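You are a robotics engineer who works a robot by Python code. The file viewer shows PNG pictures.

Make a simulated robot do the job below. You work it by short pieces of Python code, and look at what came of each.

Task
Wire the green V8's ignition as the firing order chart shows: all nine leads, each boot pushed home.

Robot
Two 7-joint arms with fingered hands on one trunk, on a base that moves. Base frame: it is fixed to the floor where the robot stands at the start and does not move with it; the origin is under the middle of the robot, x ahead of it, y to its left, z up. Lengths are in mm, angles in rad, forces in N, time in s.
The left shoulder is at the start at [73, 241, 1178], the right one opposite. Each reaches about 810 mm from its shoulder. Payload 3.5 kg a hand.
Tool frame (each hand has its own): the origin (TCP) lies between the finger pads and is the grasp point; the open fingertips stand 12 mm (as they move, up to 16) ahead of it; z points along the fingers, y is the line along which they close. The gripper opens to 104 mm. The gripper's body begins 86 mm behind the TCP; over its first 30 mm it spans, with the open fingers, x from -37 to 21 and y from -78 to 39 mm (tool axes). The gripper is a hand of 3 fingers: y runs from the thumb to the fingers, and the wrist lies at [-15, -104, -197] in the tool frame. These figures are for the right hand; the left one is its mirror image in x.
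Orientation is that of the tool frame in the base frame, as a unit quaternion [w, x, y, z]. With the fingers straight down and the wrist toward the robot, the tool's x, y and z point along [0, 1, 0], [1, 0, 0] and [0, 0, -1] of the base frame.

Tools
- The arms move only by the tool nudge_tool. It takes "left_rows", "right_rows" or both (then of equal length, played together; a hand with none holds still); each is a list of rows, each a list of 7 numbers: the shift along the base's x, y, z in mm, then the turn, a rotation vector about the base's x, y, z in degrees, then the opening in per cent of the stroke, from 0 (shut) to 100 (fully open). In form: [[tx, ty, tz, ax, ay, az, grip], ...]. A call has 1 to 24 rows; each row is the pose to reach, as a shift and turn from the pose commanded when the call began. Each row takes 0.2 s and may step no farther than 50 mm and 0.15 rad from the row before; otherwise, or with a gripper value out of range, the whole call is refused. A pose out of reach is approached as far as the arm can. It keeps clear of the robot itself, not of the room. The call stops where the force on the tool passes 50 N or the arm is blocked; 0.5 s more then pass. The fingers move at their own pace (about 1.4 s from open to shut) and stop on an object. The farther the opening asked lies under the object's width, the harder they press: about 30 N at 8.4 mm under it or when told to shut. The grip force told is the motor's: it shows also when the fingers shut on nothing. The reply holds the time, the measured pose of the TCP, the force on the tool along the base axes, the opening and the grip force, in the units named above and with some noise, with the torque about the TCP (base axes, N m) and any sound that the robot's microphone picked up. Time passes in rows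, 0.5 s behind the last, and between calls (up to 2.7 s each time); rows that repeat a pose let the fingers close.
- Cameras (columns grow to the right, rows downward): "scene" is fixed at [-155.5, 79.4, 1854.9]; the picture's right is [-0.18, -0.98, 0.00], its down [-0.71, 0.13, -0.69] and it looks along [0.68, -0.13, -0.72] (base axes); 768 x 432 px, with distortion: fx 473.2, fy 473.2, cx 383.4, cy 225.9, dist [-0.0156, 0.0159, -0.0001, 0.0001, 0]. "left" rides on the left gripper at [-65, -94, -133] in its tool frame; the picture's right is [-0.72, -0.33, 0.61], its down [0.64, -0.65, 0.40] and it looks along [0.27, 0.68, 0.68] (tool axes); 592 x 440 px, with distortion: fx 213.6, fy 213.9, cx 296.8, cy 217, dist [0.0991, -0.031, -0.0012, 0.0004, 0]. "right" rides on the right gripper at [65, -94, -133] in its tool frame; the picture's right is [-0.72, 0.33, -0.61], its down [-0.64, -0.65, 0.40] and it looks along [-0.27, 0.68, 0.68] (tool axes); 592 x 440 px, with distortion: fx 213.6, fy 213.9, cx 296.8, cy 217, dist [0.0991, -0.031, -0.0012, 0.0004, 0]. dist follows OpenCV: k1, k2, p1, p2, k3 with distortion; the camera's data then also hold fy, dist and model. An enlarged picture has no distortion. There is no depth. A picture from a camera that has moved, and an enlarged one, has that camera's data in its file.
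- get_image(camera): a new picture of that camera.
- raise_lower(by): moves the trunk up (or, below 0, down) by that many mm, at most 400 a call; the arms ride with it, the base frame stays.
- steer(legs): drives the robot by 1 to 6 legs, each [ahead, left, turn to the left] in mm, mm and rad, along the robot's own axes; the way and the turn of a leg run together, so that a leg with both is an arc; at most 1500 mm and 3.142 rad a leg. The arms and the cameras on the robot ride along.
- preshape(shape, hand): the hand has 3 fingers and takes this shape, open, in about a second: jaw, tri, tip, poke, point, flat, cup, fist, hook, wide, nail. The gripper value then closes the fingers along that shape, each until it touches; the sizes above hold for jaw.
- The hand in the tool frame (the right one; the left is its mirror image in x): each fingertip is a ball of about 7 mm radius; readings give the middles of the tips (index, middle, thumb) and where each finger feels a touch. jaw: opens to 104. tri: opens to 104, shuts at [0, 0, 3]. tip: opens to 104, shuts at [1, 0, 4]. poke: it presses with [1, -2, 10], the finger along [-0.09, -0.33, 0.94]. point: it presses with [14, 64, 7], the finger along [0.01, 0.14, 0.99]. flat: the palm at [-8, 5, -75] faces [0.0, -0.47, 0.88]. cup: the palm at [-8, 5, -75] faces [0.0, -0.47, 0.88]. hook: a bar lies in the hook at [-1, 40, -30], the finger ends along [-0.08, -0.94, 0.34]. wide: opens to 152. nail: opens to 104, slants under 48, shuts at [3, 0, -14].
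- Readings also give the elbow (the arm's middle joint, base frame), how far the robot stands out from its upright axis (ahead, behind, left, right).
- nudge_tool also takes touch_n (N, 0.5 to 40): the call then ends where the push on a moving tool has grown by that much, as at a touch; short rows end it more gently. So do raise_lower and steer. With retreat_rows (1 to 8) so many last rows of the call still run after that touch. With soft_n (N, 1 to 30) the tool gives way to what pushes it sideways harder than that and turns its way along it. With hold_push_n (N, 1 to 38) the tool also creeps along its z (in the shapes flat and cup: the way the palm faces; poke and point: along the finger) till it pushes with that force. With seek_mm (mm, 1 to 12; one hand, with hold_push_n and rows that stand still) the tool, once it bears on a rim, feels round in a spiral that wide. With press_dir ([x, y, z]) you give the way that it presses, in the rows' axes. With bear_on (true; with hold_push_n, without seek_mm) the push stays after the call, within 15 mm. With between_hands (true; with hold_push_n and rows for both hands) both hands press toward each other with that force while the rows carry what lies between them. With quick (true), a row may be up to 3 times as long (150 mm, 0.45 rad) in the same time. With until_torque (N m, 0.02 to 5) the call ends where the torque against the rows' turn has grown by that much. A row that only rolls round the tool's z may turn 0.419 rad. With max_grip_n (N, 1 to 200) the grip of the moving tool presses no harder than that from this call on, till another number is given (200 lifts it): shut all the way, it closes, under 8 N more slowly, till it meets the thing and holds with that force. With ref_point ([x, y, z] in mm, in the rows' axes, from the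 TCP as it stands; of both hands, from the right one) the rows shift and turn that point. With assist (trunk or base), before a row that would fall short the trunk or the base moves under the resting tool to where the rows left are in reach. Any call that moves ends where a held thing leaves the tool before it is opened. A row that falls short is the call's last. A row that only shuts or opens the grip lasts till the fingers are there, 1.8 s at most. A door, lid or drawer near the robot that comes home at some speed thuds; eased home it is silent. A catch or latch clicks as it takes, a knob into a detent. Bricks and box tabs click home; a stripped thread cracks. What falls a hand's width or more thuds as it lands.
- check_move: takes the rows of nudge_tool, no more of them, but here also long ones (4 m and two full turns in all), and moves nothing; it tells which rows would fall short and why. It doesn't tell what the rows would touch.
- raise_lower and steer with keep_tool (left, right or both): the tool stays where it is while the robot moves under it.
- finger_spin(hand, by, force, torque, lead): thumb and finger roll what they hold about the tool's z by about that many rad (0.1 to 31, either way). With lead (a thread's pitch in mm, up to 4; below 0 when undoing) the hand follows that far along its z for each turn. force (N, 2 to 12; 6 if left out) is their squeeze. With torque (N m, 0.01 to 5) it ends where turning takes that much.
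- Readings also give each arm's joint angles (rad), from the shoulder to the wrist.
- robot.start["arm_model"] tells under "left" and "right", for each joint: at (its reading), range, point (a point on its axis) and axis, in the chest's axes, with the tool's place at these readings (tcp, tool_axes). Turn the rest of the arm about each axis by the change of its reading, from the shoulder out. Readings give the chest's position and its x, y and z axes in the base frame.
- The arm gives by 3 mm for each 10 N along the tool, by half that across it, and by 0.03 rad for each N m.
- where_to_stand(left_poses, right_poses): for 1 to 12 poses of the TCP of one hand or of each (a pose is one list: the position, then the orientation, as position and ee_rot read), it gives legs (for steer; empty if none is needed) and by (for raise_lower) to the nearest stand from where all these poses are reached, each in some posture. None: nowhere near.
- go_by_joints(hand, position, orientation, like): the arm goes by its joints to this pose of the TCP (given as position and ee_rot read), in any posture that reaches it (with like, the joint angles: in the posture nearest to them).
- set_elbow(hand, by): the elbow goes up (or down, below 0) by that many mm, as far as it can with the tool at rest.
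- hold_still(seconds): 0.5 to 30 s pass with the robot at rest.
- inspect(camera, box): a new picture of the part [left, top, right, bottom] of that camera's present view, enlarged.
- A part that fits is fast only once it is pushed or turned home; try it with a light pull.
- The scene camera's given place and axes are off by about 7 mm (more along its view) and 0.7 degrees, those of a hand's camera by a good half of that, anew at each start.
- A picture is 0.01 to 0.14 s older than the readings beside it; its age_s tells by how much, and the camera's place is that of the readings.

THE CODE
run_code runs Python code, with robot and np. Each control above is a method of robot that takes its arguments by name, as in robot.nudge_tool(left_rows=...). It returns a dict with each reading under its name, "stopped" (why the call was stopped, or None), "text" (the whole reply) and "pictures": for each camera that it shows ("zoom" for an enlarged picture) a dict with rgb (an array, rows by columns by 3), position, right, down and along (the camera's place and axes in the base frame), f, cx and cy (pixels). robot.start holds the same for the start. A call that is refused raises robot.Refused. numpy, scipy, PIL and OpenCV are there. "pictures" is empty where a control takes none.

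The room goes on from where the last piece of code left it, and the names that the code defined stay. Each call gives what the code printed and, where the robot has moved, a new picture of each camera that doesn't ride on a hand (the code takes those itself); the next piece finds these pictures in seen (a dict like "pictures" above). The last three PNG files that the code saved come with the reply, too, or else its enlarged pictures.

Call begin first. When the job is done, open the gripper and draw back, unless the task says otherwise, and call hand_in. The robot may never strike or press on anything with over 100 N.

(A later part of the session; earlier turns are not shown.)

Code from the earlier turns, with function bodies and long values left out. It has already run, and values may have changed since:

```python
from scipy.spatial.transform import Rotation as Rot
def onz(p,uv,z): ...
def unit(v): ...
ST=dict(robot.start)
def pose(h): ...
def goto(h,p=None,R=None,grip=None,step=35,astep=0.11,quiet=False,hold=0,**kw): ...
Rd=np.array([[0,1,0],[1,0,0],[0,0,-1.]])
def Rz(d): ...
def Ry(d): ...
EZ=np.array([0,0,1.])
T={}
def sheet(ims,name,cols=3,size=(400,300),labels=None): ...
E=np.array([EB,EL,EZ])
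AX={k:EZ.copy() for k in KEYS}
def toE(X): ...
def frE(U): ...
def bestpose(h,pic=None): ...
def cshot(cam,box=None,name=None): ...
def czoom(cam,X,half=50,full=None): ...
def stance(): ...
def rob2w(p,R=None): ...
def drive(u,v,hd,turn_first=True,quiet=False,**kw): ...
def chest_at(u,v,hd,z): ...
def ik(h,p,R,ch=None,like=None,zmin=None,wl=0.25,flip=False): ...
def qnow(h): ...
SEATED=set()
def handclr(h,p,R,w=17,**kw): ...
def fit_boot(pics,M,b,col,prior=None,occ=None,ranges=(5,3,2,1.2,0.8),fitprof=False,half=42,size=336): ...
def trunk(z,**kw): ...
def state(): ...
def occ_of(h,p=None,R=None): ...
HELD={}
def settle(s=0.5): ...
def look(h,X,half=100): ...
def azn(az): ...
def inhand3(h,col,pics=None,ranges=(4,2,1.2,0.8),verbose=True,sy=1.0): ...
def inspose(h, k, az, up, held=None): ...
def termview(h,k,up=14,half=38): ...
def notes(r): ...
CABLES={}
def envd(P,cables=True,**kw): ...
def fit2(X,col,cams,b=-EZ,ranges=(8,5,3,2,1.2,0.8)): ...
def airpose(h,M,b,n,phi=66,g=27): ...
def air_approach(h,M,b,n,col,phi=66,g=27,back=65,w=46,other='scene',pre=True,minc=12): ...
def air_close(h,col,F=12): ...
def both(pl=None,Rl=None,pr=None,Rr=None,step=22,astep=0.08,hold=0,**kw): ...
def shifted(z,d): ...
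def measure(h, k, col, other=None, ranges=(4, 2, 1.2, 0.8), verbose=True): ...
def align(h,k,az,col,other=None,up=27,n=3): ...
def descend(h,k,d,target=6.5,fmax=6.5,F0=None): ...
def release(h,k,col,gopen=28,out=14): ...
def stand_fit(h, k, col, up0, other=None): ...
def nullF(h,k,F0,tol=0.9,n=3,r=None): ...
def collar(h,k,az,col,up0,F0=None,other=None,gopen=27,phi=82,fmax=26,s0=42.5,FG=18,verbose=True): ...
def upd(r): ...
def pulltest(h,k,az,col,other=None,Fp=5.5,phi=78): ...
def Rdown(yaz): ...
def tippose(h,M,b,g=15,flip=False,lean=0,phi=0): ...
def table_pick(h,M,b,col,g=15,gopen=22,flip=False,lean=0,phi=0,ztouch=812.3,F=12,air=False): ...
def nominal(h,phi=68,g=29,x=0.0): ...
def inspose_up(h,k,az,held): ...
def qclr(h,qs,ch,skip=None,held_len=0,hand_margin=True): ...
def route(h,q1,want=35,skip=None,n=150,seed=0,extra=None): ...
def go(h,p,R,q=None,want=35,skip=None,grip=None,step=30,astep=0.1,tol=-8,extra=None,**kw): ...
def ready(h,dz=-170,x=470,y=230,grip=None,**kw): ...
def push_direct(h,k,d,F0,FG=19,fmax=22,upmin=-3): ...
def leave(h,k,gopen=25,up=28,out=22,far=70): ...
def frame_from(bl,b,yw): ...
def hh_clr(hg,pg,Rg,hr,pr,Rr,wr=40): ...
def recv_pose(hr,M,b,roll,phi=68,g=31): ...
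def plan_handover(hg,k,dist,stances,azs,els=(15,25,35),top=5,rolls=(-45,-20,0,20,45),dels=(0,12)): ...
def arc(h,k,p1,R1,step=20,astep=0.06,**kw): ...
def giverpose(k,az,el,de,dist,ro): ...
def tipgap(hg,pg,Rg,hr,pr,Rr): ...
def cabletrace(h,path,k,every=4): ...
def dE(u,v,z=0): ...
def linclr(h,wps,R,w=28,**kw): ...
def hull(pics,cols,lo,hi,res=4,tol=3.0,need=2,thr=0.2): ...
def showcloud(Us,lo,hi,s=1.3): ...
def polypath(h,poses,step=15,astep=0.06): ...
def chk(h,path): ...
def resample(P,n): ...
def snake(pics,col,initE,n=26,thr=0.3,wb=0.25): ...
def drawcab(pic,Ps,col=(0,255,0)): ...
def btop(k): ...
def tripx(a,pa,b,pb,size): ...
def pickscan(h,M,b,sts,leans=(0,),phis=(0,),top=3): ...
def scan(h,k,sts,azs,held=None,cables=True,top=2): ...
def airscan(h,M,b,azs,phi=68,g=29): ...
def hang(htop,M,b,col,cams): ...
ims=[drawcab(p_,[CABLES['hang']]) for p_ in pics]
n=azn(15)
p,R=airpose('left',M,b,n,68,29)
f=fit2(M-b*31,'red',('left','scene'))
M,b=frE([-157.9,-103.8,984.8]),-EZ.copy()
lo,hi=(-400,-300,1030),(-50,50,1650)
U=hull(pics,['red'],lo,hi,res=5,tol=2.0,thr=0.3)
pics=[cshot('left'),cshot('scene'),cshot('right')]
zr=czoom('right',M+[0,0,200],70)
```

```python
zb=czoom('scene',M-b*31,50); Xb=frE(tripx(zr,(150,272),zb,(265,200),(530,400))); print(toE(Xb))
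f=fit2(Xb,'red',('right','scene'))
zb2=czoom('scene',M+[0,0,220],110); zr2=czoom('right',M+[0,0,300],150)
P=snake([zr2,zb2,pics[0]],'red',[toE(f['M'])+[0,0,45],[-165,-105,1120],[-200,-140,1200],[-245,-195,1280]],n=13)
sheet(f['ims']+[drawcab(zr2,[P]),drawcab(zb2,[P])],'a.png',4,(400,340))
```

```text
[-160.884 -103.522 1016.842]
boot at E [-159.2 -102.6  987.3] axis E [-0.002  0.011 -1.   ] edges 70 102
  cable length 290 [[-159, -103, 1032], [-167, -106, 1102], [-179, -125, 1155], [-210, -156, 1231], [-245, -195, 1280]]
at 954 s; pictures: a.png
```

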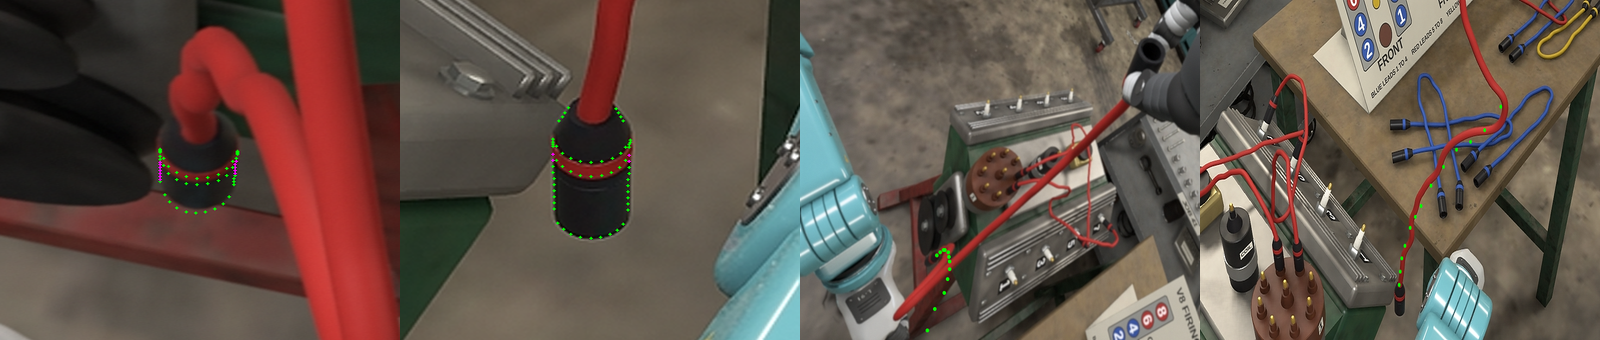

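```python
M,b=f['M'],f['b']
f=air_approach('left',M,b,n,'red',68,29,other=None,pre=False); print(f['ok'])
sheet(f['ims']+[look('scene',M-b*22,60)],'a.png',2,(450,450))
```

```text
centring error [ 5.8 -4.1  0.3] axis [-0.375  0.015  0.927] edges 60 61
  centring error [-3.   1.8 -0. ] axis [ 0.036 -0.286  0.958] edges 14 24
  POOR FIT
False
at 959 s; pictures: scene, a.png
```

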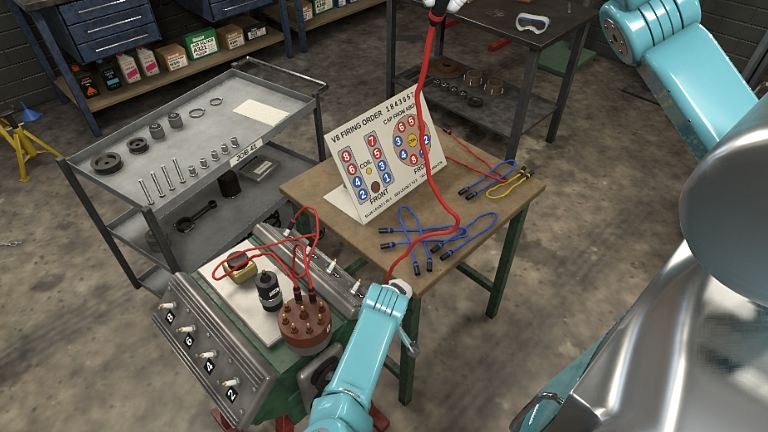

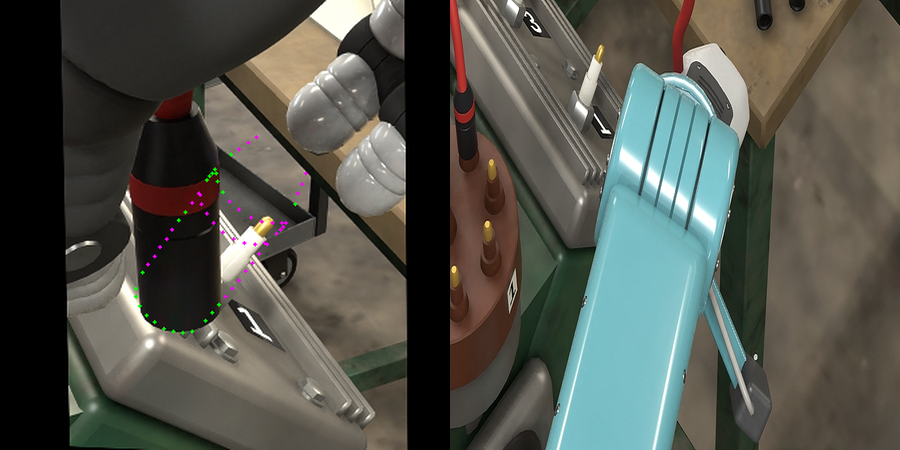

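```python
def boot_near(h,col,phi=68,g=29,spread=10):
    pt,Rt=bestpose(h); M0=pt+Rt@nominal(h,phi,g)[0]; z=czoom(h,M0+[0,0,22],50); best=None; occ=np.r_[occ_of('left'),occ_of('right')]
    vd=unit(M0-z['position']); e1=unit(np.cross(vd,EZ)); e2=np.cross(vd,e1)
    for a in (-spread,0,spread):
        for c in (-spread*0.7,0,spread*0.7):
            Ms=M0+e1*a+e2*c
            f=fit_boot([z],Ms,-EZ,col,occ=occ,ranges=(6,3,1.5,0.8),prior=lambda MM,bb:np.r_[(bb+EZ)/0.12,(MM-M0)@vd/8])
            if best is None or f['n']>best['n']: best=f
    f=best; Ml,bl=Rt.T@(f['M']-pt),Rt.T@f['b']; nm=nominal(h,phi,g); f['err']=(Ml-bl*g)-(nm[0]-nm[1]*g)
    print('  err',f['err'].round(1),'axis',bl.round(2),'edges',f['n'],f['N'],'E',toE(f['M']).round(1)); return f
f=boot_near('left','red'); ims=f['ims']
pt,Rt=pose('left'); p,R=airpose('left',f['M'],-EZ,n,60,29); r=goto('left',pt,R,quiet=True,astep=0.04,hold=2); settle(1.5)
f=boot_near('left','red',60); sheet(ims+f['ims'],'a.png',2,(450,450))
```

```text
err [ 9.5 -5.5  3.4] axis [-0.37  0.01  0.93] edges 54 55 E [-148.5  -89.5  988.9]
  err [-7.3 -1.2 -2.9] axis [-0.47  0.01  0.88] edges 63 63 E [-161.5  -98.3  988. ]
at 963 s; pictures: scene, a.png
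```

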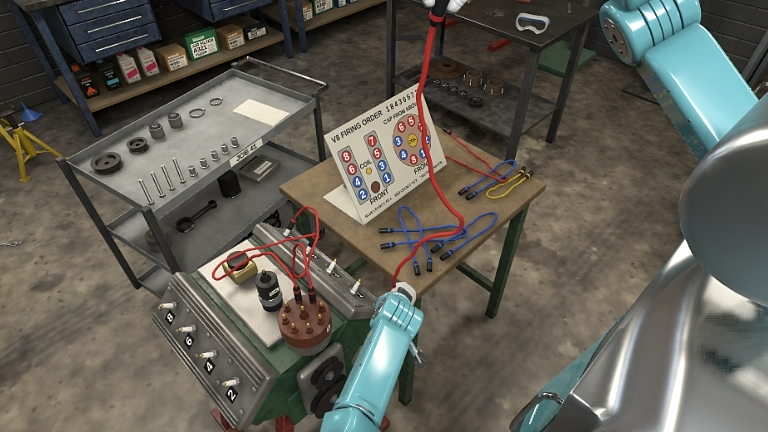

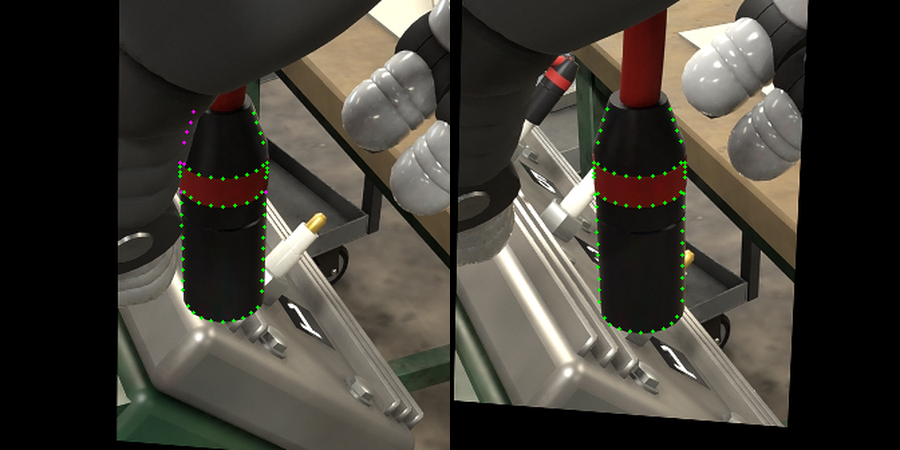

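```python
def air_fix(h,col,n,phi,g=29,f=None,tries=3):
    for i in range(tries):
        if f is not None:
            p,R=airpose(h,f['M'],-EZ,n,phi,g); pb,Rb=bestpose(h); goto(h,pose(h)[0]+p-pb,R,quiet=True,astep=0.04,step=8,hold=2); settle(0.8)
        f=boot_near(h,col,phi,g); e=f['err']
        if f['n']>=38 and abs(e[0])<1.5 and abs(e[1])<2.5 and abs(e[2])<2.5:
            pt,Rt=bestpose(h); HELD[h]=(Rt.T@(f['M']-pt),Rt.T@f['b']); return f,True
    return f,False
f,ok=air_fix('left','red',n,62,f=f); ims=f['ims']
if ok:
    f=air_close('left','red'); ims+=f['ims']
state(); sheet(ims,'a.png',2,(450,450))
```

```text
err [-2.7 -0.9 -1.5] axis [-0.45  0.01  0.89] edges 62 62 E [-165.1  -98.5  988.1]
  err [-1.2 -0.4 -1. ] axis [-0.45  0.02  0.89] edges 60 63 E [-165.5  -98.1  987.6]
  5N 9.5 [[-5.7, 6.6, 5.3], [5.1, 6.0, 3.5], [0.0, -8.2, 2.8]] []
  12N 8.1 12.5 [[-6.5, 6.7, 4.7], [5.0, 7.4, 2.4], [0.3, -7.3, 2.6]] []
  left mouth [-10.   -0.6  30.3] axis [-0.296 -0.017  0.955] held at s=28.9 c [-1.4 -0.1  2.7] edges 38 41 moved 4.8 mm 9.6 deg
t 970 stance [-642.  -73.    1.] chest z 1465.0
  L E [-166.6  -98.7 1019.4] F [-0.5, 0.6, 1.2] w 8.1 gf 12.5 q [ 0.79  0.26 -1.36  1.43  0.42 -0.74 -0.15]
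  R E [-232.4 -108.1 1667.9] F [-0.2, 0.0, -0.6] w 10.4 gf 12.3 q [ 2.    0.32 -0.77  1.45  1.48 -1.7   0.44]
at 970 s; pictures: scene, a.png
```

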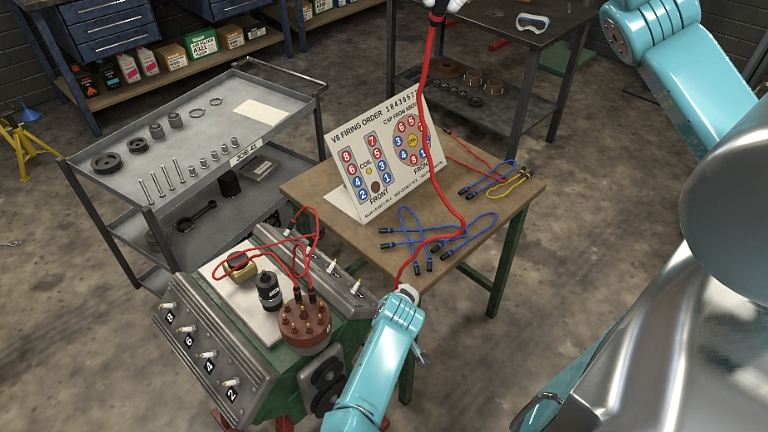

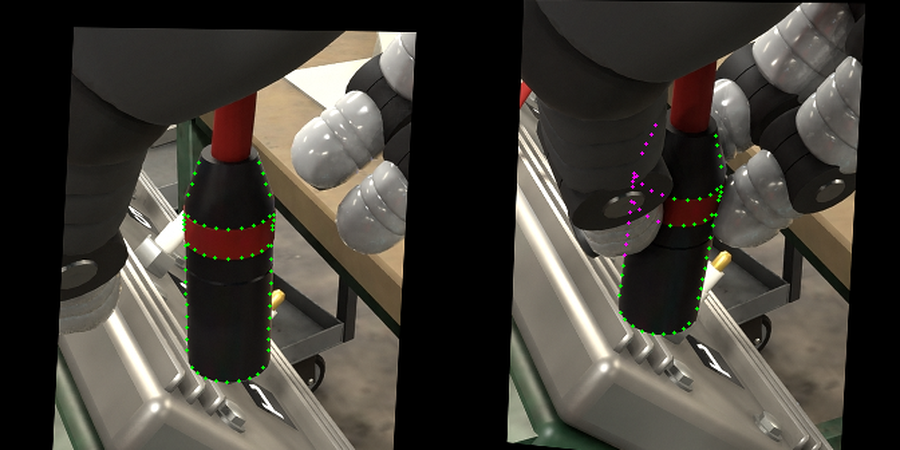

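```python
r=trunk(1525); pt,Rt=pose('left'); r=goto('left',pt+[0,0,55],Rt,step=12,quiet=True); state()
for px in [(165,290),(0,431),(0,300),(0,200),(140,431),(30,185),(0,243)]: print(px,toE(onz(seen['scene'],px,0)).round())
print('cart corners',[toE(onz(seen['scene'],px,850)).round().tolist() for px in [(150,215),(60,162)]])
sts=[(u,520,hd,1400) for u in (-100,0,60,120) for hd in (-135,-120,-105,-90)]
for st in sts:
    o=[]
    for az in (175,190,200):
        s=ik('left',*inspose('left','c6',az,0),chest_at(*st),zmin=1000); o.append(s and (round(float(s['score']),2),s['q'][4:].round(1).tolist()))
    print(st,(Rz(-st[2])@(toE(T['c6'])-[st[0],st[1],0]))[:2].round(),o)
```

```text
* left_touch [[-6.4, 7.7, 5.7], [5.5, 6.9, 3.2], [0.0, -7.1, 2.9]]
  * right_touch [[0.5, 7.1, 3.6], None, [1.7, -9.2, 4.3]]
t 973 stance [-642.  -73.    1.] chest z 1525.9
  L E [-166.1  -96.7 1134.1] F [-0.7, 0.2, -0.6] w 8.0 gf 12.4 q [ 0.73  0.25 -1.15  1.58  0.46 -0.94 -0.3 ]
  R E [-232.3 -107.2 1726.9] F [0.5, 0.1, -0.5] w 11.1 gf 12.4 q [ 1.91  0.23 -0.61  1.44  1.34 -1.82  0.41]
(165, 290) [1143.  118.    0.]
(0, 431) [961. 883.   0.]
(0, 300) [1636.  705.    0.]
(0, 200) [2407.  500.    0.]
(140, 431) [584. 500.   0.]
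(30, 185) [2428.  334.    0.]
(0, 243) [2038.  598.   -0.]
cart corners [[654.0, 109.0, 850.0], [1114.0, 212.0, 850.0]]
(-100, 520, -135, 1400) [257. 455.] [(0.45, [1.4, -1.0, -1.4]), (0.44, [1.1, -1.0, -1.0]), (0.44, [0.9, -1.0, -0.8])]
(-100, 520, -120, 1400) [366. 373.] [(0.45, [1.3, -1.1, -1.3]), (0.45, [1.0, -1.0, -0.9]), (0.45, [0.8, -1.0, -0.7])]
(-100, 520, -105, 1400) [450. 265.] [(0.45, [1.2, -1.1, -1.3]), (0.45, [1.0, -1.0, -1.0]), (0.45, [0.8, -1.0, -0.7])]
(-100, 520, -90, 1400) [504. 140.] [(0.44, [1.6, -0.9, -1.4]), (0.45, [1.3, -0.8, -0.9]), (0.45, [1.0, -0.7, -0.6])]
(0, 520, -135, 1400) [328. 384.] [(0.45, [1.1, -1.0, -1.0]), (0.45, [0.8, -0.9, -0.6]), (0.45, [0.6, -0.9, -0.3])]
(0, 520, -120, 1400) [416. 286.] [(0.45, [1.0, -1.1, -1.0]), (0.45, [0.8, -1.0, -0.6]), (0.45, [0.6, -1.0, -0.3])]
(0, 520, -105, 1400) [476. 169.] [(0.45, [1.2, -0.9, -1.0]), (0.45, [0.9, -0.8, -0.5]), (0.45, [0.7, -0.8, -0.2])]
(0, 520, -90, 1400) [504.  40.] [(0.44, [1.4, -0.9, -1.2]), (0.44, [1.1, -0.8, -0.7]), (0.44, [0.8, -0.8, -0.4])]
(60, 520, -135, 1400) [370. 342.] [(0.45, [0.9, -1.0, -0.8]), (0.45, [0.6, -0.9, -0.4]), (0.45, [0.4, -1.0, -0.1])]
(60, 520, -120, 1400) [446. 234.] [(0.45, [1.0, -1.0, -0.8]), (0.45, [0.7, -0.9, -0.4]), (0.45, [0.5, -1.0, -0.1])]
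(60, 520, -105, 1400) [492. 111.] [(0.45, [1.2, -0.8, -0.8]), (0.45, [0.8, -0.8, -0.3]), (0.44, [0.6, -0.9, -0.0])]
(60, 520, -90, 1400) [504. -20.] [(0.43, [1.3, -0.9, -1.1]), (0.43, [1.0, -0.8, -0.6]), (0.43, [0.7, -0.8, -0.3])]
(120, 520, -135, 1400) [413. 299.] [(0.45, [0.8, -1.0, -0.7]), (0.45, [0.5, -1.0, -0.3]), (0.45, [0.3, -1.1, 0.0])]
(120, 520, -120, 1400) [476. 182.] [(0.45, [0.9, -0.9, -0.6]), (0.45, [0.6, -0.9, -0.1]), (0.45, [0.4, -0.9, 0.2])]
(120, 520, -105, 1400) [507.  53.] [(0.44, [1.1, -0.8, -0.7]), (0.44, [0.7, -0.8, -0.3]), (0.44, [0.5, -0.9, 0.0])]
(120, 520, -90, 1400) [504. -80.] [(0.41, [1.4, -0.8, -1.1]), (0.42, [0.9, -0.8, -0.6]), (0.42, [0.7, -0.8, -0.3])]
at 973 s; pictures: scene
```

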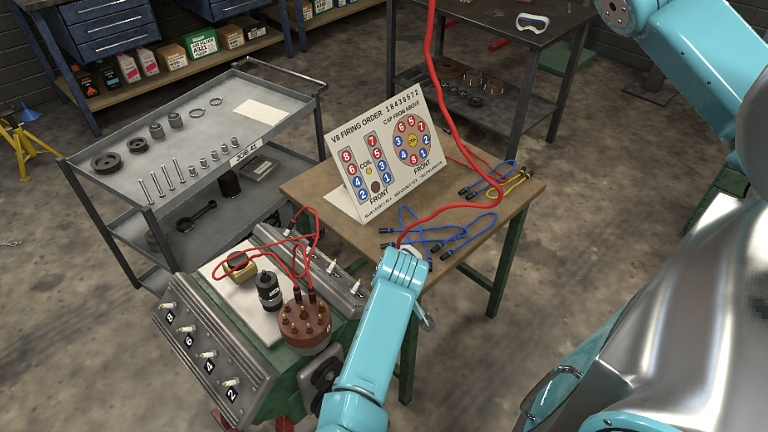

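```python
r=drive(-600,560,-50,turn_first=False); r=drive(0,540,-105,turn_first=False); state()
f=inhand3('left','red',ranges=(5,3,2,1.2,0.8))
sheet(f['ims']+[cshot('left')['rgb'],cshot('right')['rgb']],'a.png',3,(520,400))
```

```text
stance [-595.003  573.218  -50.703] stop None t 978.9 [('left_touch', [[-5.9, 7.2, 4.9], [5.3, 6.7, 2.5], [-0.3, -7.5, 2.9]]), ('right_touch', [[0.2, 7.1, 2.6], None, [-0.6, -7.4, 2.6]])]
stance [ -10.372  536.221 -105.478] stop None t 985.0 [('left_touch', [[-5.5, 6.6, 5.3], [6.8, 6.5, 3.8], [0.9, -6.7, 3.3]]), ('right_touch', [[0.8, 6.8, 2.6], None, [0.6, -7.8, 2.9]])]
t 985 stance [ -10.  536. -105.] chest z 1525.7
  L E [-164.3   89.9 1134.2] F [0.5, 0.0, 0.1] w 8.0 gf 11.9 q [ 0.72  0.25 -1.15  1.57  0.45 -0.94 -0.3 ]
  R E [-156.6  154.2 1727.6] F [0.6, 0.3, 0.1] w 11.1 gf 12.0 q [ 1.92  0.23 -0.61  1.44  1.34 -1.82  0.41]
  left mouth [-9.  -0.5 30.5] axis [-0.295 -0.019  0.955] held at s=28.3 c [-0.7 -0.   3.5] edges 39 40 moved 1.0 mm 0.1 deg
at 986 s; pictures: scene, a.png
```

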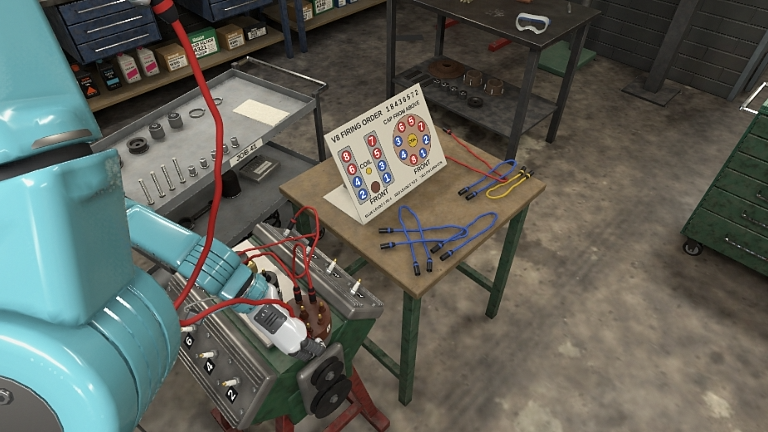

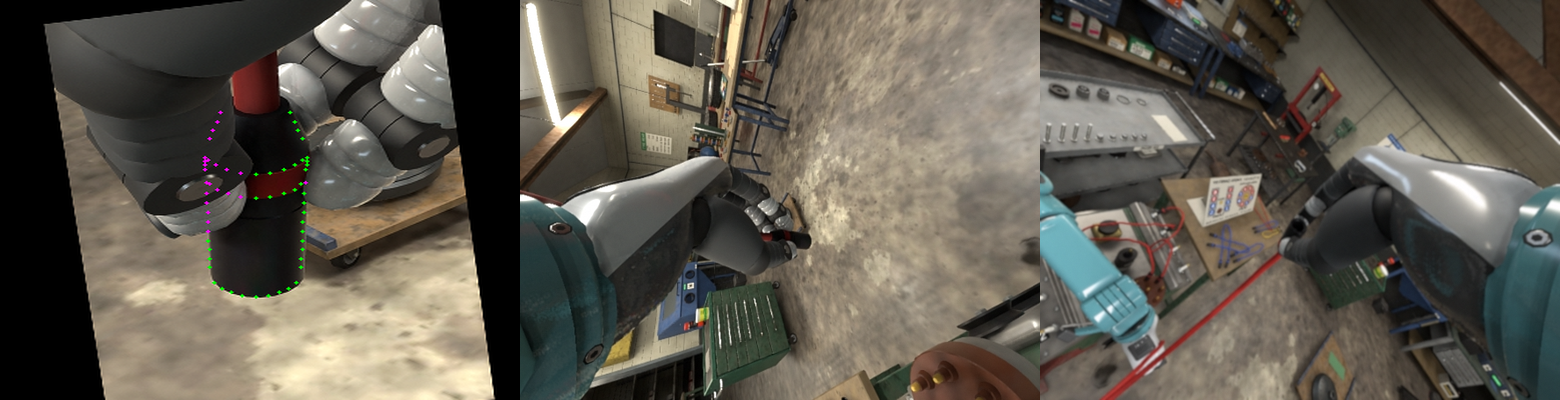

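```python
az=190; k='c6'
print([(a,np.round(handclr('left',*inspose('left',k,a,0),21,skip=k),1).tolist()) for a in (165,175,180,190,200)])
az=182
pl,Rl=inspose('left',k,az,75); pr,Rr=rob2w([430,70,1700],Rz(55)@Ry(-15)@Rd); print(ik('left',pl+[0,0,125],Rl)['score'],ik('right',pr,Rr)['score'],toE(pr))
r=both(pl+[0,0,125],Rl,pr,Rr,step=14,astep=0.05,hold=1); print(notes(r))
r=trunk(1405); state(); 
sheet([cshot('left')['rgb'],look('scene',T[k]+[0,0,60],90),look('right',T[k],70)],'a.png',3,(520,400))
```

```text
[(165, [6.5, 38.8]), (175, [8.4, 46.1]), (180, [7.6, 47.6]), (190, [7.1, 45.8]), (200, [4.7, 44.0])]
0.44921436355004785 0.4270194291612843 [ -57.665  103.135 1700.   ]
[]
  * left_touch [[-6.1, 7.0, 4.8], [5.8, 6.7, 3.4], [-0.1, -6.3, 2.8]]
  * right_touch [[1.9, 8.0, 3.6], None, [1.1, -6.5, 3.4]]
t 995 stance [ -10.  536. -106.] chest z 1407.1
  L E [  39.4   15.9 1064.3] F [-1.1, 0.3, 0.5] w 7.6 gf 12.0 q [ 0.7   0.78 -0.84  1.74  1.15 -0.97 -0.7 ]
  R E [ -58.   104.1 1578.6] F [-0.7, 0.3, -1.2] w 11.7 gf 12.4 q [ 1.88 -0.03 -0.63  1.25  1.24 -1.68  0.28]
at 995 s; pictures: scene, a.png
```

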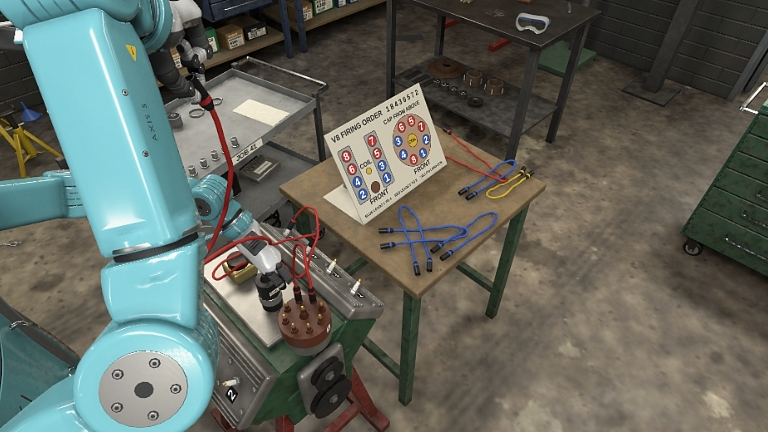

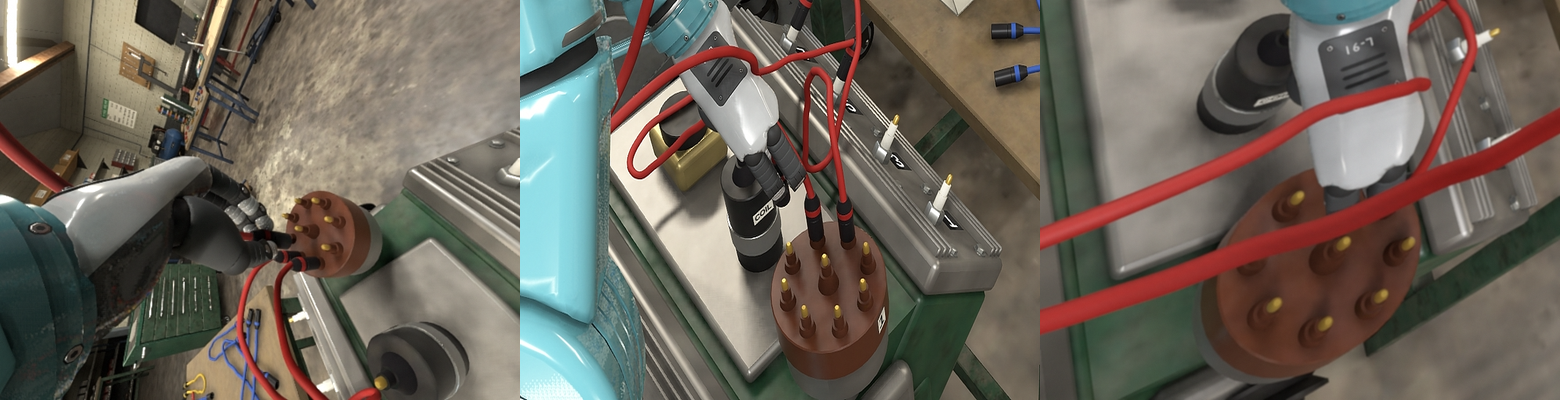

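```python
pr,Rr=rob2w([560,20,1560],Rz(45)@Ry(-25)@Rd); print(toE(pr),ik('right',pr,Rr)['score'],np.linalg.norm(pr-T[k]))
r=goto('right',pr,Rr,step=14,astep=0.05,quiet=True); print(notes(r))
p,R=inspose('left',k,az,36); r=goto('left',p,R,step=10,astep=0.04,quiet=True,hold=1); print(notes(r))
f,d,ok=align('left',k,az,'red','scene'); print(ok); state()
sheet(f['ims']+[np.array(termview('left',k))],'a.png',3,(500,500))
```

```text
[-141.034   -8.593 1560.   ] 0.42951617525690355 618.9592038165068
[]
[]
  register ['c3', 'c6'] [-0.74  0.03  0.04]
  register ['cc', 'c8', 'c4', 'c3', 'c6', 'c2', 'c1'] [0.18 0.16 0.12]
  left mouth [-7.8 -0.9 32.2] axis [-0.258 -0.078  0.963] held at s=30.0 c [-0.   1.5  3.3] edges 49 51 moved 2.1 mm 4.0 deg
  lateral [ 0.3 -1.6  0. ] up 33.1 tilt 3.9
  register ['c3', 'c6'] [-1.36  0.19  0.09]
  register ['cc', 'c8', 'c4', 'c3', 'c2', 'c1'] [0.17 0.17 0.06]
  left mouth [-7.6 -0.8 32.4] axis [-0.256 -0.078  0.964] held at s=29.8 c [-0.   1.5  3.7] edges 49 50 moved 0.3 mm 0.1 deg
  lateral [ 1.4 -0.3  0. ] up 28.1 tilt 0.2
  register ['c3', 'c6'] [-1.    0.25 -0.13]
  register ['cc', 'c8', 'c4', 'c3', 'c2', 'c1'] [0.19 0.18 0.05]
  left mouth [-7.5 -1.2 31.5] axis [-0.241 -0.073  0.968] held at s=29.1 c [-0.5  0.9  3.4] edges 51 52 moved 1.0 mm 0.9 deg
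  lateral [-0.5  0.1  0. ] up 27.9 tilt 1.0
True
t 1002 stance [ -10.  536. -106.] chest z 1405.4
  L E [  41.5   16.9 1012.4] F [0.5, -0.1, -0.6] w 8.2 gf 11.4 q [ 0.62  0.75 -0.84  1.61  1.25 -0.85 -0.86]
  R E [-140.7   -9.3 1559.5] F [-0.7, 1.1, -0.4] w 10.4 gf 11.7 q [ 1.8   0.1  -0.72  1.09  1.16 -1.36  0.12]
at 1002 s; pictures: scene, a.png
```

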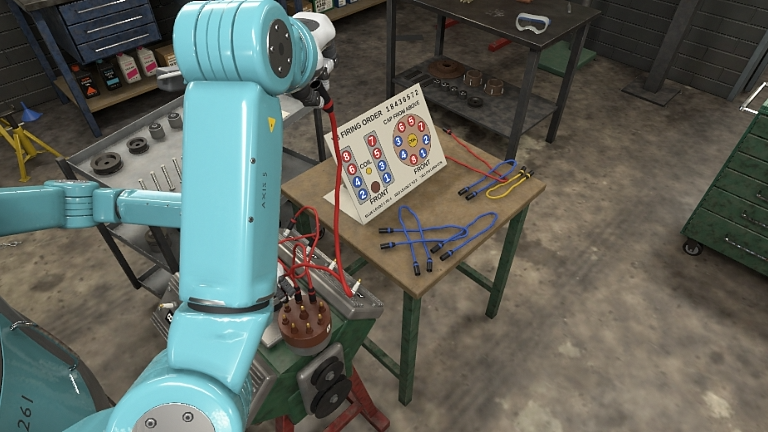

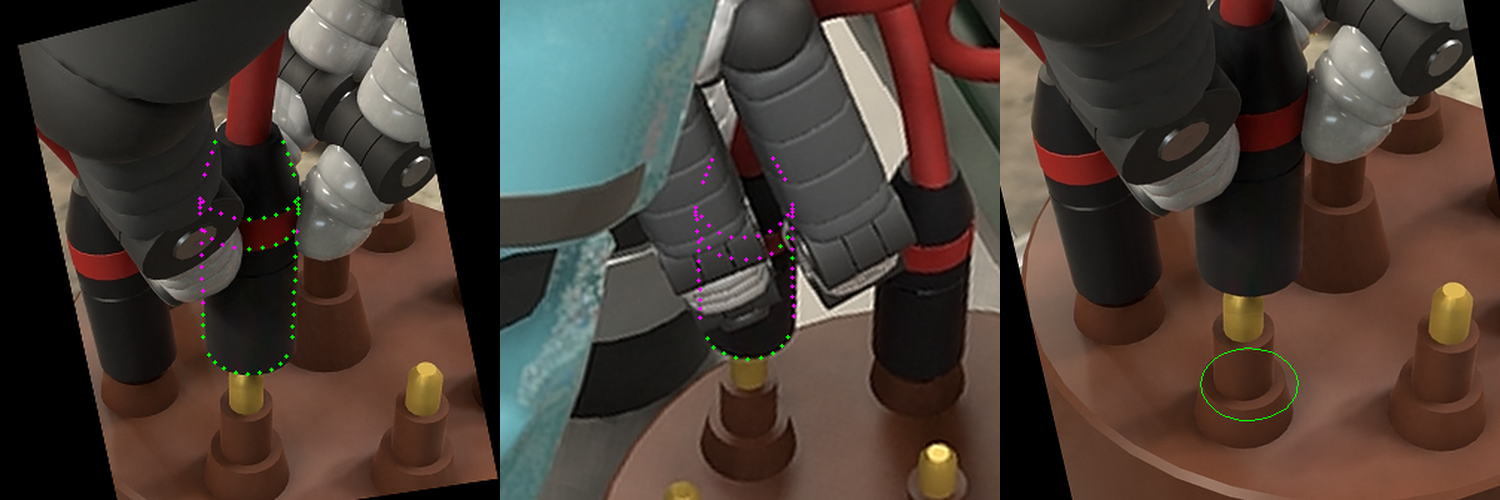

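```python
up,F0=descend('left',k,d)
ims=[np.array(termview('left',k))]
if up<9:
    snap=push_direct('left',k,d,F0); print('snap',snap)
ims+=[np.array(termview('left',k)),look('scene',T[k],50)]
state(); sheet(ims,'a.png',3,(500,500))
```

```text
up 16.7 lat [-1.9  0.9  0. ] Fax -0.2 Flat [-0.3  0.2  0. ] w 8.2  []
  up 12.3 lat [-1.3  0.9  0. ] Fax 0.1 Flat [ 0.7 -0.4  0. ] w 8.2  []
  up 9.5 lat [-1.   0.5  0. ] Fax 3.8 Flat [0.4 0.3 0. ] w 8.1  []
  up 7.3 lat [-1.3  0.2  0. ] Fax 6.1 Flat [0.3 0.2 0. ] w 8.1  []
  grip 7.6 18.8 [[-5.5, 7.2, 4.0], [7.3, 6.7, 3.2], [0.6, -7.1, 2.7]]
  up 5.2 lat [-1.   0.3  0. ] Fax 11.6 Flat [0.5 1.3 0. ] w 7.6  []
  up 3.7 lat [-1.4  0.5  0. ] Fax 15.4 Flat [0.5 1.6 0. ] w 7.7  []
  HEARD snap
  up -0.1 lat [-1.2  0.4  0. ] Fax 14.7 Flat [1.2 2.2 0. ] w 7.5  [('heard', 'snap')]
   [[-4.3, 6.6, 3.8], [7.4, 6.9, 4.1], [1.4, -6.6, 3.0]] 19.3
snap True
t 1013 stance [ -10.  536. -106.] chest z 1404.8
  L E [ 42.4  18.9 985.3] F [0.3, -1.2, 3.1] w 6.6 gf 19.3 q [ 0.59  0.72 -0.85  1.54  1.25 -0.8  -0.93]
  R E [-141.1   -8.5 1560.1] F [-0.6, 0.7, -0.6] w 10.2 gf 12.0 q [ 1.8   0.1  -0.72  1.09  1.16 -1.36  0.12]
at 1013 s; pictures: scene, a.png
```

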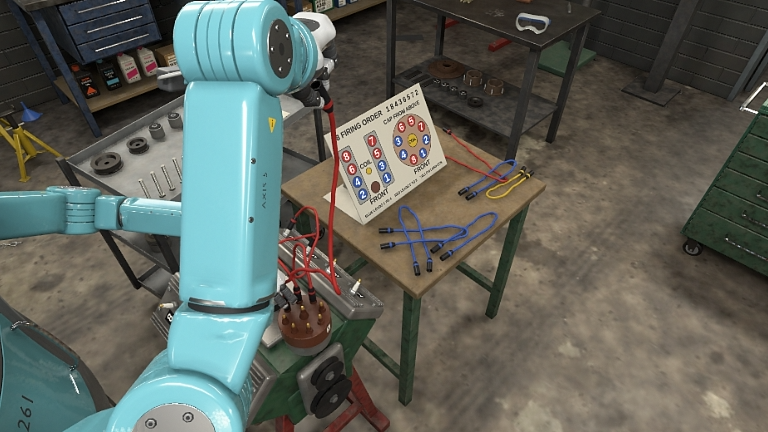

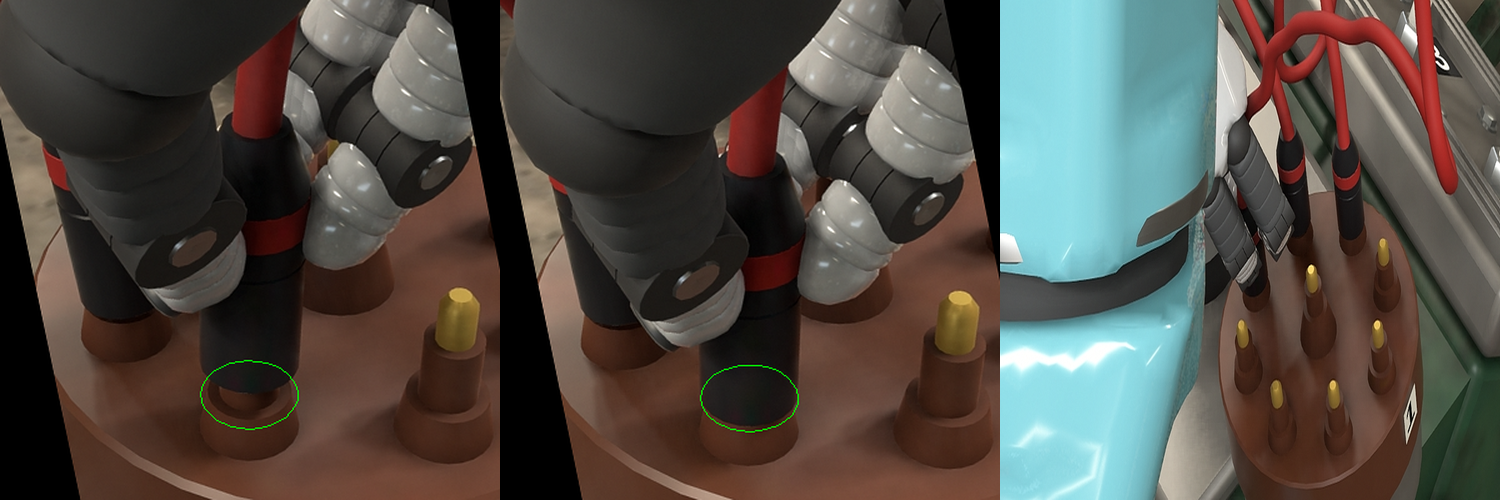

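```python
r=goto('left',grip=25,quiet=True); SEATED.add(k)
f=stand_fit('left',k,'red',0.8,'scene'); ims=f['ims']
pt,Rt=pose('left'); a=AX[k]; nl=unit(Rt[:,2]-a*(Rt[:,2]@a))
w1=pt+a*22-nl*12; w2=w1+a*15-nl*35; w3=w2+a*70-nl*80
print(linclr('left',[w1,w2,w3],Rt,26,skip=k))
for w_ in (w1,w2,w3): r=goto('left',w_,Rt,step=12,quiet=True); print(notes(r),ST['left_contact_force'],end=' ')
def scan2(h,k,sts,azs,held,top=2):
    for az in azs:
        p0,R0=inspose(h,k,az,0,held); p1,R1=inspose(h,k,az,70,held); best=[]
        for st in sts:
            ch=chest_at(*st); s0=ik(h,p0,R0,ch,zmin=930)
            if not s0: continue
            s1=ik(h,p1,R1,ch,zmin=930,like=s0['q'],wl=0.05)
            if s1:
                q=s0['q']; best.append((round(float(min(s0['score'],s1['score'])-0.3*max(0,q[5]+0.6)-0.1*max(0,abs(q[6])-1.2)-0.1*max(0,-q[4]-0.3)),2),st,q.round(1).tolist()))
        best.sort(key=lambda t:-t[0]); print(az,'x',(E@R0[:,0]).round(1),np.round(handclr(h,p0,R0,21,skip=k)),best[:top])
print()
side=[(u,v,hd,z) for u in (0,150,300,450,600) for v in (620,750,880) for hd in (-170,-155,-140,-125,-110) for z in (1250,1340)]
scan2('left','p6',side,range(180,280,15),nominal('left',72),top=3)
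sheet(ims+[cshot('left')['rgb']],'a.png',3,(450,400))
```

```text
standing: up 0.8 tilt [ 0.3 -0.6  0. ] edges 66 68
[[10.0, 49.0], [25.0, 73.0], [59.0, 114.0]]
[] [-0.5, 0.1, -0.6] [] [-0.1, 0.1, 0.4] [] [0.2, 1.2, 0.4] 
180 x [-0.  -0.5  0.9] [ 40. 106.] [(0.42, (450, 880, -155, 1250), [-0.2, 0.7, -0.0, 1.8, -0.4, -0.6, -0.0]), (0.42, (450, 880, -140, 1250), [0.4, 0.7, -0.7, 1.6, -0.4, -0.7, 0.1]), (0.42, (450, 880, -125, 1250), [0.8, 0.5, -1.2, 1.3, -0.4, -0.6, 0.2])]
195 x [ 0.2 -0.4  0.9] [ 40. 100.] [(0.41, (600, 880, -155, 1250), [0.7, 0.7, -1.0, 1.3, -0.6, -1.0, 0.7]), (0.4, (450, 880, -140, 1250), [0.5, 0.7, -0.8, 1.5, -0.7, -0.9, 0.6]), (0.4, (600, 750, -170, 1340), [0.4, 0.7, -1.1, 1.3, -0.6, -1.4, 1.0])]
210 x [ 0.5 -0.4  0.8] [40. 96.] [(0.41, (600, 880, -155, 1250), [0.8, 0.6, -1.1, 1.2, -0.6, -1.2, 1.0]), (0.4, (450, 880, -140, 1250), [0.7, 0.7, -1.1, 1.5, -0.7, -1.1, 0.9]), (0.39, (600, 750, -170, 1340), [0.4, 0.6, -1.1, 1.2, -0.6, -1.5, 1.2])]
225 x [ 0.7 -0.3  0.7] [40. 93.] [(0.4, (600, 880, -155, 1250), [0.8, 0.5, -1.2, 1.0, -0.6, -1.3, 1.2]), (0.39, (450, 880, -140, 1250), [0.7, 0.6, -1.1, 1.4, -0.7, -1.3, 1.1]), (0.39, (600, 880, -170, 1250), [0.3, 0.7, -0.5, 1.3, -0.8, -1.3, 1.1])]
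240 x [ 0.8 -0.1  0.6] [40. 93.] [(0.37, (300, 880, -125, 1250), [0.6, 0.6, -1.2, 1.4, -0.8, -1.3, 1.3]), (0.37, (450, 880, -155, 1250), [0.3, 0.7, -0.6, 1.5, -0.8, -1.5, 1.3]), (0.37, (450, 880, -140, 1250), [0.7, 0.5, -1.2, 1.2, -0.7, -1.5, 1.3])]
255 x [0.9 0.  0.4] [40. 95.] [(0.35, (150, 880, -110, 1250), [0.6, 0.6, -1.1, 1.4, -0.8, -1.2, 1.5]), (0.35, (300, 880, -140, 1250), [0.2, 0.7, -0.7, 1.6, -0.9, -1.5, 1.4]), (0.35, (300, 880, -125, 1250), [0.6, 0.5, -1.1, 1.4, -0.8, -1.5, 1.5])]
270 x [1.  0.2 0.2] [40. 99.] [(0.34, (150, 880, -125, 1250), [0.2, 0.7, -0.6, 1.6, -0.9, -1.4, 1.6]), (0.34, (150, 880, -110, 1250), [0.7, 0.5, -1.2, 1.4, -0.7, -1.4, 1.7]), (0.33, (0, 880, -110, 1250), [0.2, 0.7, -0.5, 1.5, -0.9, -1.0, 1.6])]
at 1018 s; pictures: scene, a.png
```

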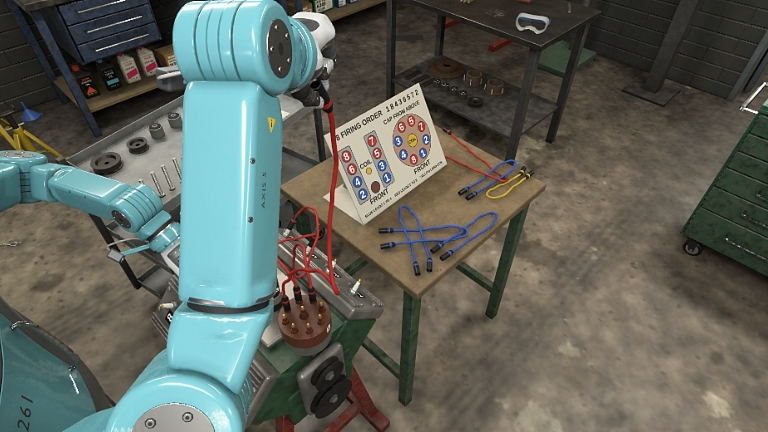

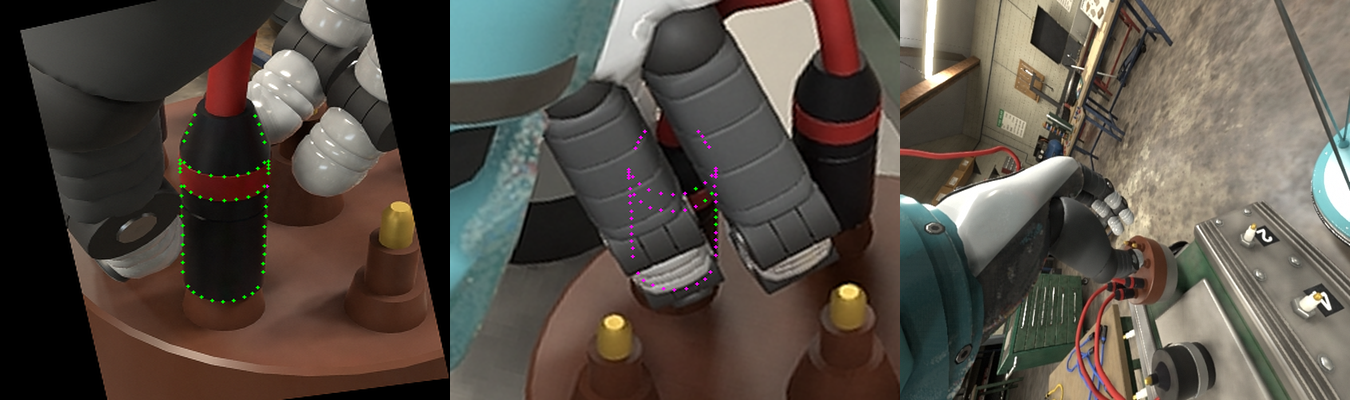

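```python
pt,Rt=pose('right'); CABLES['up']=np.array([T['c6']+[0,0,30],T['c6']+[0,0,130],pt])
r=ready('left',dz=-60,x=420,y=380,grip=46); CABLES.pop('up')
stH=(144,737,-141)
for a,e,ro in [(150,45,-15),(150,45,15),(150,45,-45),(160,50,-15),(140,45,-15)]:
    p,R=giverpose('c6',a,e,15,585,ro); s=ik('right',p,R,like=qnow('right'),wl=0.1,zmin=1000); s1=ik('right',p,R,chest_at(*stH,1400),zmin=1000)
    print(a,e,ro,toE(p).round(),s and (round(float(s['score']),2),s['q'].round(1)),s1 and (round(float(s1['score']),2),s1['q'].round(1)), np.degrees(Rot.from_matrix(R@Rt.T).magnitude()).round())
p,R=giverpose('c6',120,30,10,585,-15); s1=ik('right',p,R,chest_at(*stH,1342),zmin=1000); print(s1['score'],s1['q'].round(1)); state()
```

```text
150 45 -15 [-314.  220. 1403.] (0.35, array([ 0.8,  0.8, -0. ,  2. ,  1.8, -1.5, -0.1])) None 19.0
150 45 15 [-314.  220. 1403.] (0.34, array([ 1. ,  0.9, -0.3,  1.8,  2.1, -1.5, -0.7])) None 44.0
150 45 -45 [-315.  220. 1402.] (0.27, array([ 0.8,  0.8,  0. ,  2.2,  1.5, -1.6,  0.5])) None 23.0
160 50 -15 [-310.  143. 1437.] (0.37, array([ 1.3,  0.7, -0.5,  1.5,  1.9, -1.5, -0.4])) None 27.0
140 45 -15 [-274.  278. 1403.] (0.06, array([ 0.8,  0.7,  0.2,  2.4,  1.7, -1.6,  0.3])) None 11.0
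0.4498028490246991 [ 1.1  0.7 -0.9  1.9  1.7 -0.5 -0.2]
t 1021 stance [ -10.  536. -106.] chest z 1404.8
  L E [ 246.    29.4 1347.7] F [0.4, -0.6, 0.0] w 46.1 gf 0.0 q [ 0.67  1.72 -0.37  2.02  1.84 -0.86 -0.04]
  R E [-141.    -9.1 1559.6] F [0.9, -0.6, -0.9] w 10.2 gf 11.7 q [ 1.8   0.1  -0.72  1.09  1.16 -1.36  0.12]
at 1021 s; pictures: scene
```

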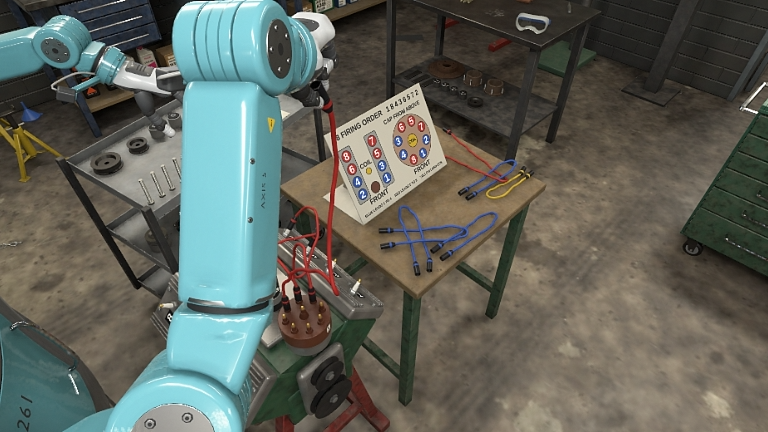

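```python
def staged(h,k,stages,dist=585,ro=-15,run=True):
    st=stance(); zc=ST['chest position'][2]; ok=True
    for a,e,de,st2 in stages:
        p,R=giverpose(k,a,e,de,dist,ro); s=ik(h,p,R,chest_at(*st,zc),zmin=1000); s1=ik(h,p,R,chest_at(*st2,zc),zmin=1000) if st2 else s
        print(a,e,toE(p).round(),s and round(float(s['score']),2),s1 and round(float(s1['score']),2)); ok&=bool(s and s1 and min(s['score'],s1['score'])>0.15); st=st2 or st
    if not(ok and run): return False
    for a,e,de,st2 in stages:
        r=arc(h,k,*giverpose(k,a,e,de,dist,ro)); 
        if r['stopped']: return False
        if st2:
            r=drive(*st2,turn_first=False,keep_tool=h)
            if r['stopped']: return False
        print('  w',ST[h+'_grip_width'],ST[h+'_contact_force'])
    return True
ok=staged('right','c6',[(150,45,15,(20,650,-120)),(128,35,12,stH),(120,30,10,None)]); print(ok); state()
sheet([cshot('left')['rgb'],cshot('right')['rgb'],look('right',pose('right')[0],50)],'a.png',3,(520,400))
```

```text
150 45 [-314.  220. 1403.] 0.45 0.44
128 35 [-252.  388. 1326.] 0.17 0.44
120 30 [-210.  448. 1284.] 0.45 0.45
stance [  21.78   651.81  -120.432] stop None t 1030.3 [('right_touch', [[1.5, 6.7, 3.7], None, [0.6, -8.0, 2.5]])]
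  w 10.3 [0.6, 0.3, -0.9]
stance [ 142.627  738.598 -140.658] stop None t 1039.7 [('right_touch', [[2.3, 8.8, 4.6], None, [2.0, -7.5, 3.4]])]
  w 10.8 [-1.2, 0.2, -0.3]
  w 10.9 [0.2, 0.6, -1.1]
True
t 1041 stance [ 143.  739. -141.] chest z 1407.3
  L E [  59.5  174.  1347.1] F [1.1, 0.9, -0.3] w 46.1 gf 0.0 q [ 0.67  1.73 -0.38  2.02  1.84 -0.85 -0.05]
  R E [-211.6  448.1 1284.8] F [0.2, 0.6, -1.1] w 10.9 gf 12.2 q [ 0.6   0.36 -0.4   1.88  1.49 -0.94 -0.43]
at 1041 s; pictures: scene, a.png
```

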